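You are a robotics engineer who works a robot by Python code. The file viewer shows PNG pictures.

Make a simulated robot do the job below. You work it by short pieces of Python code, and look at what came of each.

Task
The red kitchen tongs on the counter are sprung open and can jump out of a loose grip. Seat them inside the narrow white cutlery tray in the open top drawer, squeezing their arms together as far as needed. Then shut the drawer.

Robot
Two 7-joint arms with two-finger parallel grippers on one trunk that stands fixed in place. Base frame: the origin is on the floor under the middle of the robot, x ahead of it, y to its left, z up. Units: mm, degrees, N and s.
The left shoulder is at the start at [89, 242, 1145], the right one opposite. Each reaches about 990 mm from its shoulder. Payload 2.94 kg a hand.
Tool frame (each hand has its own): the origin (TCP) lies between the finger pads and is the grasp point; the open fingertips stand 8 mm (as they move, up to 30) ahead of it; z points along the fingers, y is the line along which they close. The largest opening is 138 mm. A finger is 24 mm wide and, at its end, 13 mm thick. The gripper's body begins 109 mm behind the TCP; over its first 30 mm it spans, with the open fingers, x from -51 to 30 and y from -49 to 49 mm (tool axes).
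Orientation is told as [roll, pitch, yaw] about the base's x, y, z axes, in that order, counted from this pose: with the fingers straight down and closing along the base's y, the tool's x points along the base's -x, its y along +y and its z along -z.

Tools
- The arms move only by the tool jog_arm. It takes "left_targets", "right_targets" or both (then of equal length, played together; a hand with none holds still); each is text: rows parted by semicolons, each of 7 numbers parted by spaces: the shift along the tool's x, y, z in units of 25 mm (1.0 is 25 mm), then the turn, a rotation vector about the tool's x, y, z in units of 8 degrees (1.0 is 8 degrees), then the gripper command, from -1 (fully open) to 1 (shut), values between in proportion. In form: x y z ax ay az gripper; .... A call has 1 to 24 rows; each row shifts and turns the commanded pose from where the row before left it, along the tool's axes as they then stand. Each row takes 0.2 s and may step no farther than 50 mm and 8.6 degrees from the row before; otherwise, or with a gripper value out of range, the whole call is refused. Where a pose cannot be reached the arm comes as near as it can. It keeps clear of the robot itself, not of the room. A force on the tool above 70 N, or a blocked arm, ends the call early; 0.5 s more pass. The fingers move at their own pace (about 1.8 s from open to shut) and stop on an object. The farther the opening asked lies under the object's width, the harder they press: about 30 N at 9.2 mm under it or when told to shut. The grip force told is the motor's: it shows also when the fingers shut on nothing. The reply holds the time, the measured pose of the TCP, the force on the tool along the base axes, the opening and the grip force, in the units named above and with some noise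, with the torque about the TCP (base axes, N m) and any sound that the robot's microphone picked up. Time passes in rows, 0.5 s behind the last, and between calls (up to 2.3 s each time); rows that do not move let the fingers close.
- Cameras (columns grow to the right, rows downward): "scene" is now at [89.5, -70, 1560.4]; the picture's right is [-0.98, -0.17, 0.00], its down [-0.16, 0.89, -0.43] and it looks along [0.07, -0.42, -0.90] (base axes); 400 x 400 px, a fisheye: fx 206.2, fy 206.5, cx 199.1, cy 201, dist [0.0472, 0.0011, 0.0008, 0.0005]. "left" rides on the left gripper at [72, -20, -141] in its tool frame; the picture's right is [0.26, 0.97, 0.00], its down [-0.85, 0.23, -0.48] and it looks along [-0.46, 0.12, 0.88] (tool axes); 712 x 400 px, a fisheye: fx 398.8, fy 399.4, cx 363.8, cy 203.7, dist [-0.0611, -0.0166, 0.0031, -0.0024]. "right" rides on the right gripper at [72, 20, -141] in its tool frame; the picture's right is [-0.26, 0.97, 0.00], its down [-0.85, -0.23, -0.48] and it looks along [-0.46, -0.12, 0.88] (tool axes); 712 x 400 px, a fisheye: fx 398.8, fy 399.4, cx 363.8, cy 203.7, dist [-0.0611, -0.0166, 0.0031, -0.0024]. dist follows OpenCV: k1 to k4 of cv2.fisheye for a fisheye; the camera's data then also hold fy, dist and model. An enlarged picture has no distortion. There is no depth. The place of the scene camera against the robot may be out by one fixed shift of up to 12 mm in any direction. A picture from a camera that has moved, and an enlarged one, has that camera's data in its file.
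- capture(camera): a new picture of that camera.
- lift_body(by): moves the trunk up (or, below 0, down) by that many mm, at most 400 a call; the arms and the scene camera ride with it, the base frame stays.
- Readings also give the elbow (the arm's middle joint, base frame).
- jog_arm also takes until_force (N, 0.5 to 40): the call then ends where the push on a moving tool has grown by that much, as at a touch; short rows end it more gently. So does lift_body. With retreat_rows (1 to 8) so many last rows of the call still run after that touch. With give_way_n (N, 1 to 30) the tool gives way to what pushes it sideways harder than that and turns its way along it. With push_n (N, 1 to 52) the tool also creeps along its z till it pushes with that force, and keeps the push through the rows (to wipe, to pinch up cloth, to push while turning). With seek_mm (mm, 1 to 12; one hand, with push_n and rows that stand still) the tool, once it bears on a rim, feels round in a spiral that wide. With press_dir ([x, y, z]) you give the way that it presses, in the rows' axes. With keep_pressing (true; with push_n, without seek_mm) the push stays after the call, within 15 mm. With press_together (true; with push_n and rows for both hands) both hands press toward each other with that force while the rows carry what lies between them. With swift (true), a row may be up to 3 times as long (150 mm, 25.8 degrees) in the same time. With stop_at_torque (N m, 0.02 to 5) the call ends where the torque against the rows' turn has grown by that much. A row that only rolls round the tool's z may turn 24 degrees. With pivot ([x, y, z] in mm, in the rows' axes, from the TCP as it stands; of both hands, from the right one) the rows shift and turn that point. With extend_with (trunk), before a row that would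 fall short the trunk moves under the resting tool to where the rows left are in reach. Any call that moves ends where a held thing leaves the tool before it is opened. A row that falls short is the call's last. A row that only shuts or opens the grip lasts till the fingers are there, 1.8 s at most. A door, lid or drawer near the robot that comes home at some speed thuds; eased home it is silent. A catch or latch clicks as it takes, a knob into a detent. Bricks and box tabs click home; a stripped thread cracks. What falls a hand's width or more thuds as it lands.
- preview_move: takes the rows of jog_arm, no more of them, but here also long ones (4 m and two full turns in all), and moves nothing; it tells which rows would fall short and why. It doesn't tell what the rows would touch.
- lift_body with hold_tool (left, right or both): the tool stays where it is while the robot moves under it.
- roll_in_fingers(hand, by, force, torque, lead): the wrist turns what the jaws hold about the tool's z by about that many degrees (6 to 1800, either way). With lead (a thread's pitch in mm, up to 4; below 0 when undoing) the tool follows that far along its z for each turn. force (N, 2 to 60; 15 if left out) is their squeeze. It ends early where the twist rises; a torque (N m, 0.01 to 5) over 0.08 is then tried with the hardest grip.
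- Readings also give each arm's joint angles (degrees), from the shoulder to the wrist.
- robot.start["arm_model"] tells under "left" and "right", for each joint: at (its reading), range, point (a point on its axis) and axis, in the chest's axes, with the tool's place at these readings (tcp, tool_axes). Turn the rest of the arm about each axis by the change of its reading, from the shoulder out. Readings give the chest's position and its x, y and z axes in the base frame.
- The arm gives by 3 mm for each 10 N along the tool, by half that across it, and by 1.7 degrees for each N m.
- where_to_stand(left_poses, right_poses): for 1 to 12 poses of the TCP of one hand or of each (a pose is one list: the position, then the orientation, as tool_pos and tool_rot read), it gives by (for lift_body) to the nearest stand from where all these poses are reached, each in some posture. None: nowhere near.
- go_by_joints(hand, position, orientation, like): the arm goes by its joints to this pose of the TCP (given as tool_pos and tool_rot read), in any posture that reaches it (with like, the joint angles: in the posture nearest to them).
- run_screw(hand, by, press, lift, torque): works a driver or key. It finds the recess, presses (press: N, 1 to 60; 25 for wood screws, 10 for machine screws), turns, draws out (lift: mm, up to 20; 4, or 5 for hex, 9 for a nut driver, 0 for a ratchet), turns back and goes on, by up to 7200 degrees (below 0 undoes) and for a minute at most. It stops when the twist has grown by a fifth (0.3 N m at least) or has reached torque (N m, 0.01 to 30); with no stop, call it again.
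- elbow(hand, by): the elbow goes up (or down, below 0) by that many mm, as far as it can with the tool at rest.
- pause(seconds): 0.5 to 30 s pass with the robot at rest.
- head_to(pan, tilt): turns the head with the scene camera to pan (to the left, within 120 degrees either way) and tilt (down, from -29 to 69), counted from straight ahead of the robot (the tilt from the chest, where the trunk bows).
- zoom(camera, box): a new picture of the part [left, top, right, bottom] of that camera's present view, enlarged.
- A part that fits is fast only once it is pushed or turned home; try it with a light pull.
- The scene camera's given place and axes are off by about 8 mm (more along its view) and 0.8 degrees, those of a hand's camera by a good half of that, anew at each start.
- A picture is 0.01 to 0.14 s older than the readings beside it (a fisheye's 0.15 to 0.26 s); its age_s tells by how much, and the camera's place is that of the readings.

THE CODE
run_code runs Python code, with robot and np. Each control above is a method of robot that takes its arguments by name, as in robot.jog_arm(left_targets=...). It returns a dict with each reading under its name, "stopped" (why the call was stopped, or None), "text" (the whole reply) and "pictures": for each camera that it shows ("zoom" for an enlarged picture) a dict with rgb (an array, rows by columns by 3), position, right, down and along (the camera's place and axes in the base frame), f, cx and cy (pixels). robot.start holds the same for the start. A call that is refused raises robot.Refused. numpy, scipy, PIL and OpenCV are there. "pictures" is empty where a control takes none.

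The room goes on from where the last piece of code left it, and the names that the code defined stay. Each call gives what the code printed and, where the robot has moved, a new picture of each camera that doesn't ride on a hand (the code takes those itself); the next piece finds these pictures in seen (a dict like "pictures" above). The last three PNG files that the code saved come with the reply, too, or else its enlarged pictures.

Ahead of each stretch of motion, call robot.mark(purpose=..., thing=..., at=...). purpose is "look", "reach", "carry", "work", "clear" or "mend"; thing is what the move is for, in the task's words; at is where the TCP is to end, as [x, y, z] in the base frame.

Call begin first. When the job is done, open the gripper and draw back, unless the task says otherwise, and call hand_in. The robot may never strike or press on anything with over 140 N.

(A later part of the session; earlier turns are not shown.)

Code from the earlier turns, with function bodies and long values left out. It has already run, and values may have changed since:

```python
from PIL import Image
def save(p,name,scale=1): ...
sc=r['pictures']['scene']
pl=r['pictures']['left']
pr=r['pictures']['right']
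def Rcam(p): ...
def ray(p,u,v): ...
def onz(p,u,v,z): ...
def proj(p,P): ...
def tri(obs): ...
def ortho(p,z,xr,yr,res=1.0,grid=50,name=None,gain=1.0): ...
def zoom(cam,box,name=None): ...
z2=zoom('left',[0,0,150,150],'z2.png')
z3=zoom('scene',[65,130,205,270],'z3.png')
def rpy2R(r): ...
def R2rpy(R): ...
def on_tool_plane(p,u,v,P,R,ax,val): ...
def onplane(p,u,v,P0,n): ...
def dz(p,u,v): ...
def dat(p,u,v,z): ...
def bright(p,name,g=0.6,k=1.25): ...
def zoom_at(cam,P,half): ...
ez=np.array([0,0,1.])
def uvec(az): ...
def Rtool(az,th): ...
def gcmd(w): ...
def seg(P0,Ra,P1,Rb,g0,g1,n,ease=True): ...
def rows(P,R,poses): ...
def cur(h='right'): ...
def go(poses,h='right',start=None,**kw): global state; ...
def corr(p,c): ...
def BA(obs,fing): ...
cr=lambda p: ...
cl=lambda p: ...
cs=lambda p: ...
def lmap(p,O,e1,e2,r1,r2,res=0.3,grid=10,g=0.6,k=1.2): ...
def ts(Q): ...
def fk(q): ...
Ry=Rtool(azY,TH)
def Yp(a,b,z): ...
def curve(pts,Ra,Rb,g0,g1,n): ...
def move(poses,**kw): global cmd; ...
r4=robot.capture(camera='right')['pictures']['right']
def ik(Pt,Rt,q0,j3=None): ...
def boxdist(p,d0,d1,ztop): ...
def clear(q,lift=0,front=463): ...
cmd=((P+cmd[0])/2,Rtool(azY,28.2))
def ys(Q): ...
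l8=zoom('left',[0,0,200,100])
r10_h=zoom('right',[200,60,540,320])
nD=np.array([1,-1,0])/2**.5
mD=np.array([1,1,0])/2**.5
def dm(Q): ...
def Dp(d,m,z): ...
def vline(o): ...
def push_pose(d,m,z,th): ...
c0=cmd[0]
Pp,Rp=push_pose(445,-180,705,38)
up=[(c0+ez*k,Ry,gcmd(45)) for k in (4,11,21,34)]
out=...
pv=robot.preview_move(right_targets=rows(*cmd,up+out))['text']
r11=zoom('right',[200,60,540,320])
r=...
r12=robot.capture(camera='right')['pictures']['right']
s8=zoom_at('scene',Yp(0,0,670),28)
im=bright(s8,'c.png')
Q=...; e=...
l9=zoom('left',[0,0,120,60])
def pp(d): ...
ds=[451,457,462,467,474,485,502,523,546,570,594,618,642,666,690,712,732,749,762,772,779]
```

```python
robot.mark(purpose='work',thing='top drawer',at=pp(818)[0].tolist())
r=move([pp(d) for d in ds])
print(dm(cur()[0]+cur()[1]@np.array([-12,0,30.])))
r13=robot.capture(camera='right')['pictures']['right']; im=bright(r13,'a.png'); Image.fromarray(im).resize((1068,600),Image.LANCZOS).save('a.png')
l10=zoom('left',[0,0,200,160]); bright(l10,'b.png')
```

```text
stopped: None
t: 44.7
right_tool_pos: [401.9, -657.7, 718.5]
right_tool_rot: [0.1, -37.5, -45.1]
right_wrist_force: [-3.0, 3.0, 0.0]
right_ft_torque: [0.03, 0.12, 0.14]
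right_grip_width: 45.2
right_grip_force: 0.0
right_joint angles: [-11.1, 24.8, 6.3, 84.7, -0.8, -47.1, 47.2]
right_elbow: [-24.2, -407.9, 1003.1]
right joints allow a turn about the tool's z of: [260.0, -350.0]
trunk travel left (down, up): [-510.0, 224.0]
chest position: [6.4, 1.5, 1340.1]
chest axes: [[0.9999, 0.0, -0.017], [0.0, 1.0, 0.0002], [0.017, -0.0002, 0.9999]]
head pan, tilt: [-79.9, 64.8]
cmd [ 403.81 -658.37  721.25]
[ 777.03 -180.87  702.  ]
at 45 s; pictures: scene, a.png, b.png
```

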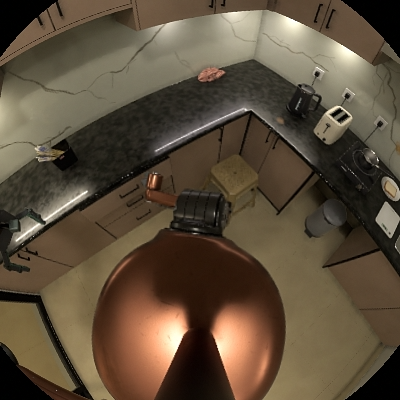

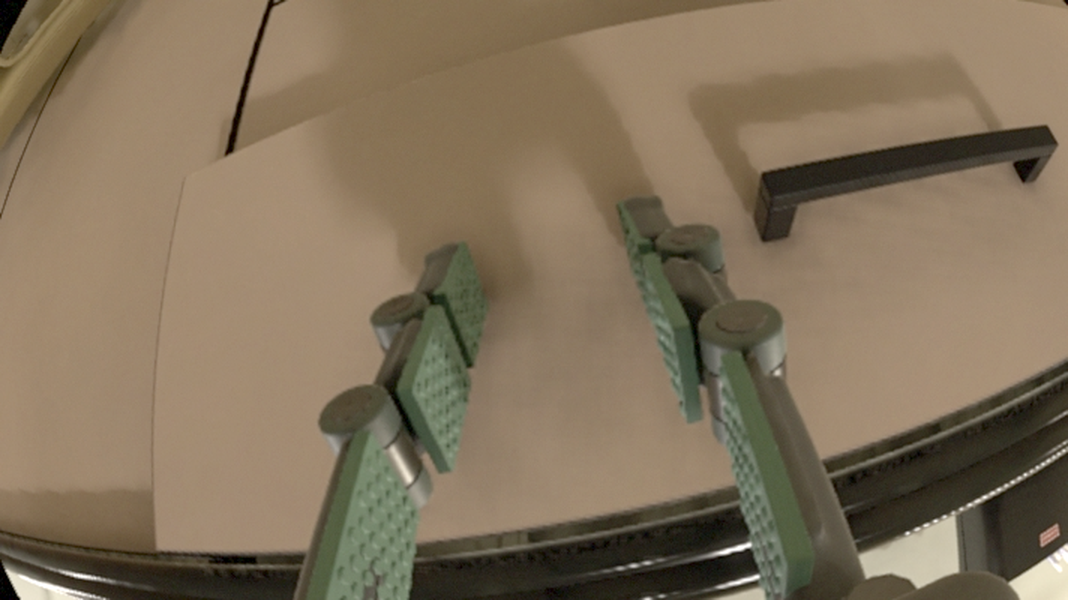

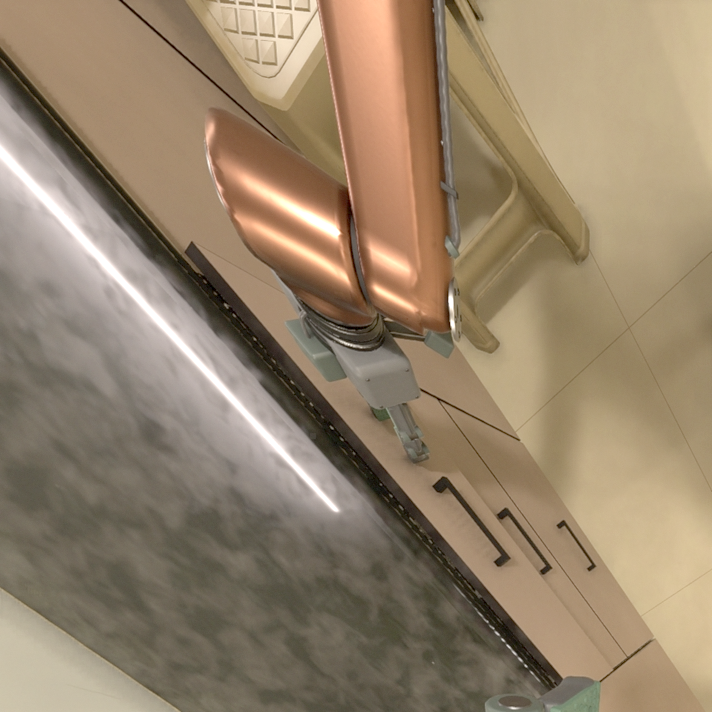

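```python
robot.mark(purpose='work',thing='top drawer',at=pp(818)[0].tolist())
r=move([pp(d) for d in [783,788,793,798,803,807,811,814,817,820,823,826,829,832]],until_force=10)
print(dm(cur()[0]+cur()[1]@np.array([-12,0,30.])))
r14=robot.capture(camera='right')['pictures']['right']; im=bright(r14,'a.png'); Image.fromarray(im).resize((1068,600),Image.LANCZOS).save('a.png')
l11=zoom('left',[0,0,200,160]); bright(l11,'b.png')
```

```text
stopped: stopped in row 11 (right hand): the force on the tool changed by as much as was asked; the commanded pose now lies on the row's line, as far along as the tool got
t: 47.4
right_tool_pos: [427.4, -683.0, 720.7]
right_tool_rot: [0.1, -37.7, -45.1]
right_wrist_force: [-2.0, 0.1, 1.0]
right_ft_torque: [0.0, 0.06, 0.02]
right_grip_width: 45.2
right_grip_force: 0.0
right_joint angles: [-6.7, 27.3, 6.5, 78.7, 2.2, -45.6, 45.6]
right_elbow: [6.5, -426.0, 1006.0]
right joints allow a turn about the tool's z of: [260.0, -360.0]
trunk travel left (down, up): [-511.0, 223.0]
chest position: [6.3, 1.6, 1340.1]
chest axes: [[0.9999, 0.0001, -0.0169], [-0.0001, 1.0, 0.0], [0.0169, 0.0, 0.9999]]
head pan, tilt: [-79.9, 64.8]
heard: click
stopped in row 11 (right hand): the force on the tool changed by as much as was asked; the commanded pose now lies on the row's line, as far along as the tool got
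cmd [ 427.4 -683.   720.7]
[ 813.01 -180.73  704.3 ]
at 47 s; pictures: scene, a.png, b.png
```

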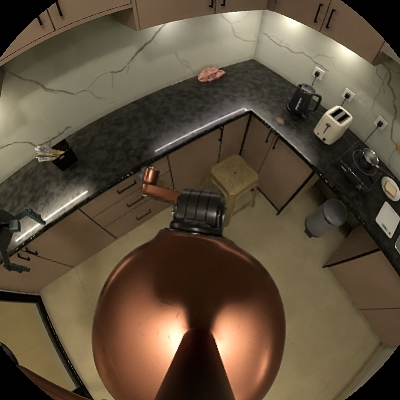

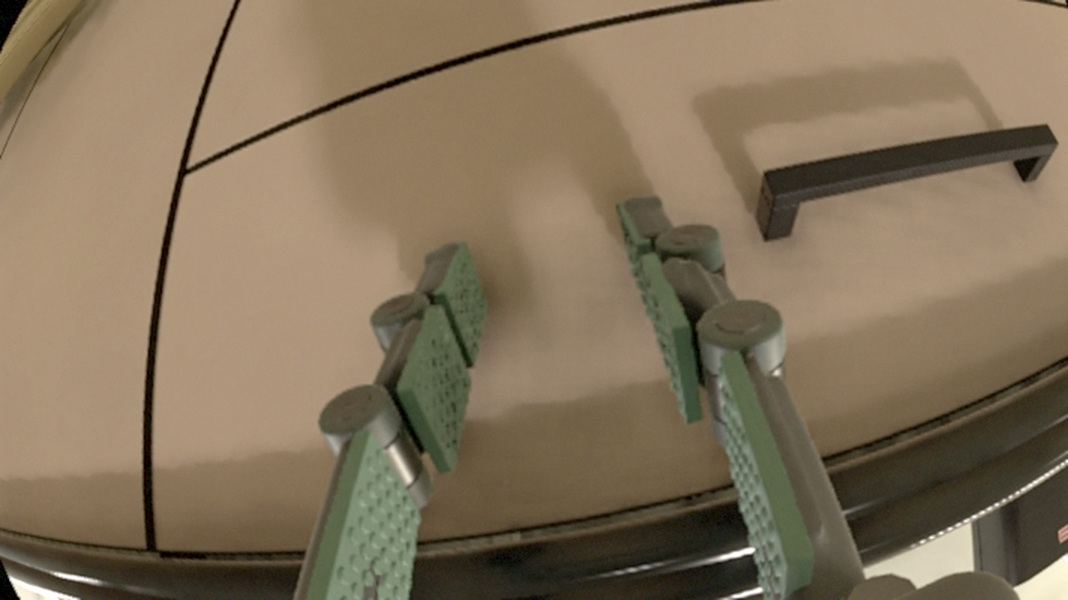

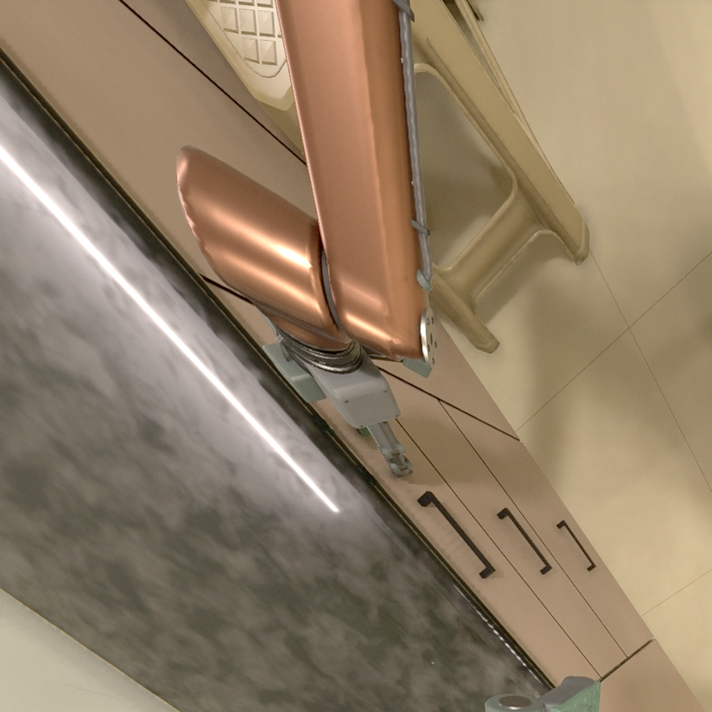

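```python
Qe=cmd[0]-nD*170+ez*90
robot.mark(purpose='clear',thing='top drawer',at=Qe.tolist())
poses=curve([cmd[0],cmd[0]-nD*50+ez*12,Qe],cmd[1],cmd[1],0,0,10)
gs=[45,45,45,45,61,77,93,108,123,138]
r=move([(Q,S,gcmd(w)) for (Q,S,_),w in zip(poses,gs)])
r15=robot.capture(camera='right')['pictures']['right']; im=bright(r15,'a.png'); Image.fromarray(im).resize((1068,600),Image.LANCZOS).save('a.png')
l12=zoom('left',[0,0,240,200]); bright(l12,'b.png')
s9=zoom('scene',[20,80,280,280]); im=bright(s9,'c.png'); Image.fromarray(im).resize((800,800),Image.LANCZOS).save('c.png')
```

```text
stopped: None
t: 50.0
right_tool_pos: [307.7, -562.5, 808.8]
right_tool_rot: [0.0, -37.9, -45.1]
right_wrist_force: [-1.0, -0.5, 0.7]
right_ft_torque: [0.0, -0.02, 0.0]
right_grip_width: 138.0
right_grip_force: 0.0
right_joint angles: [-28.8, 17.9, 4.8, 117.2, -7.1, -61.2, 48.3]
right_elbow: [-145.0, -360.3, 1021.9]
right joints allow a turn about the tool's z of: [60.0, -320.0]
trunk travel left (down, up): [-511.0, 223.0]
chest position: [6.7, -0.3, 1341.2]
chest axes: [[0.9999, 0.0, -0.0171], [0.0, 1.0, 0.0004], [0.0171, -0.0004, 0.9999]]
head pan, tilt: [-79.9, 64.8]
cmd [ 307.19 -562.79  810.7 ]
at 50 s; pictures: scene, a.png, b.png, c.png
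```

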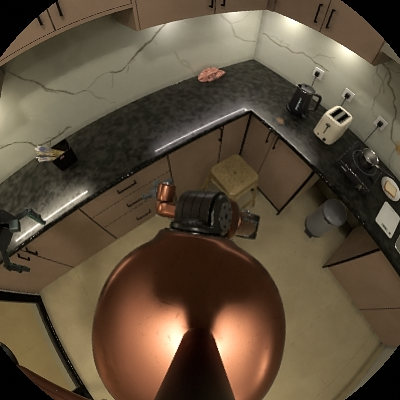

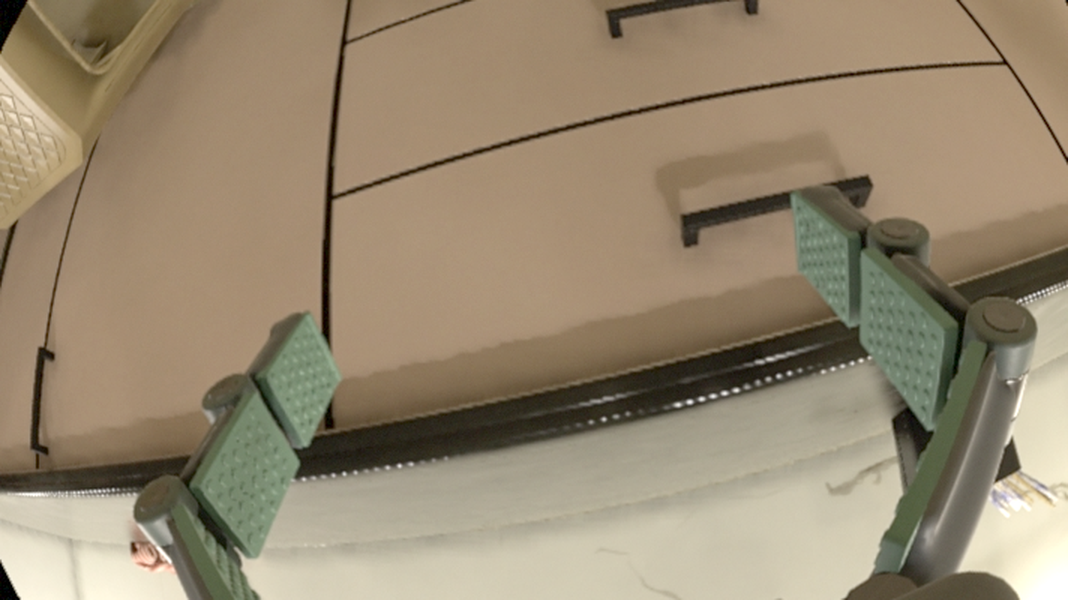

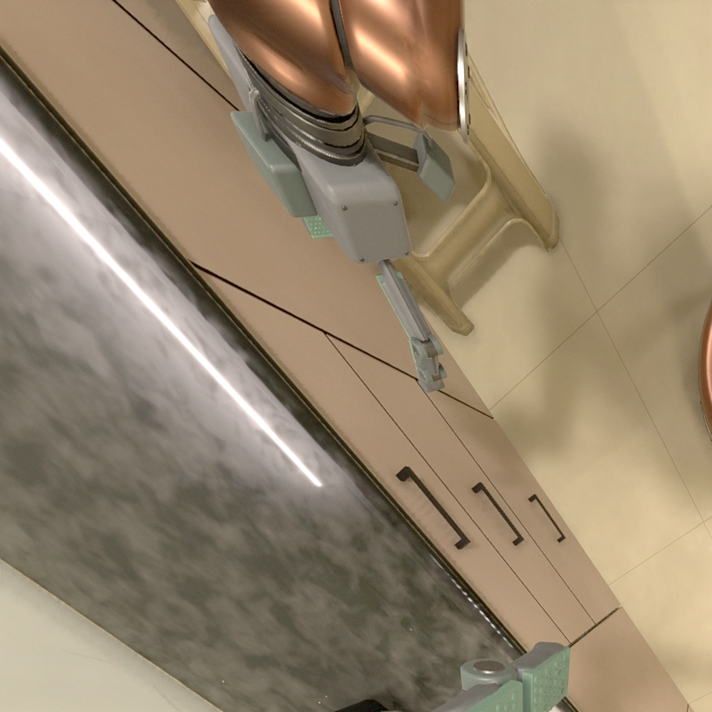

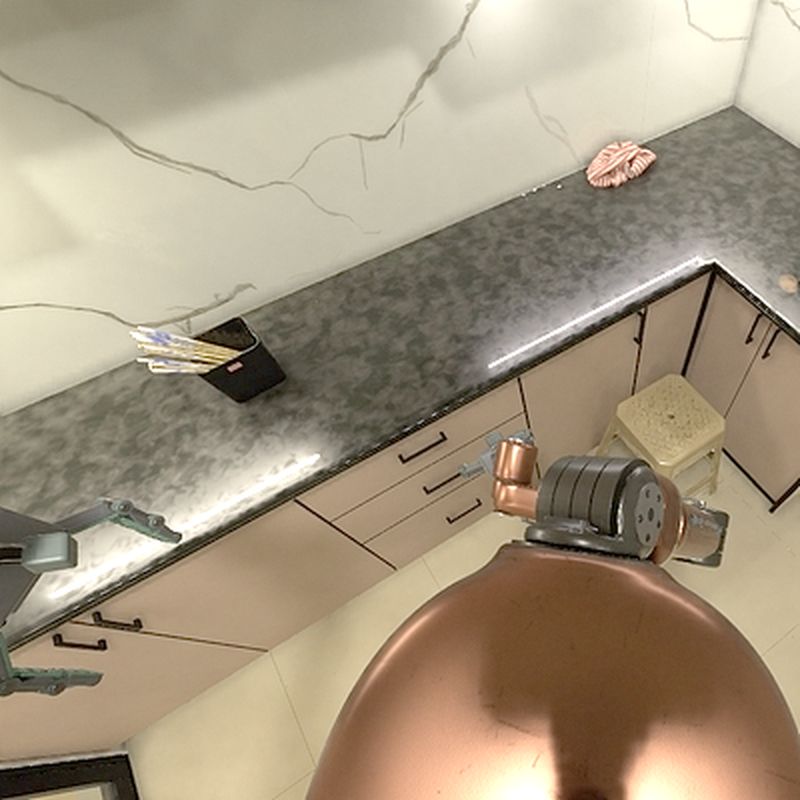

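Request:
hand_in()

```text
Handed in.
```

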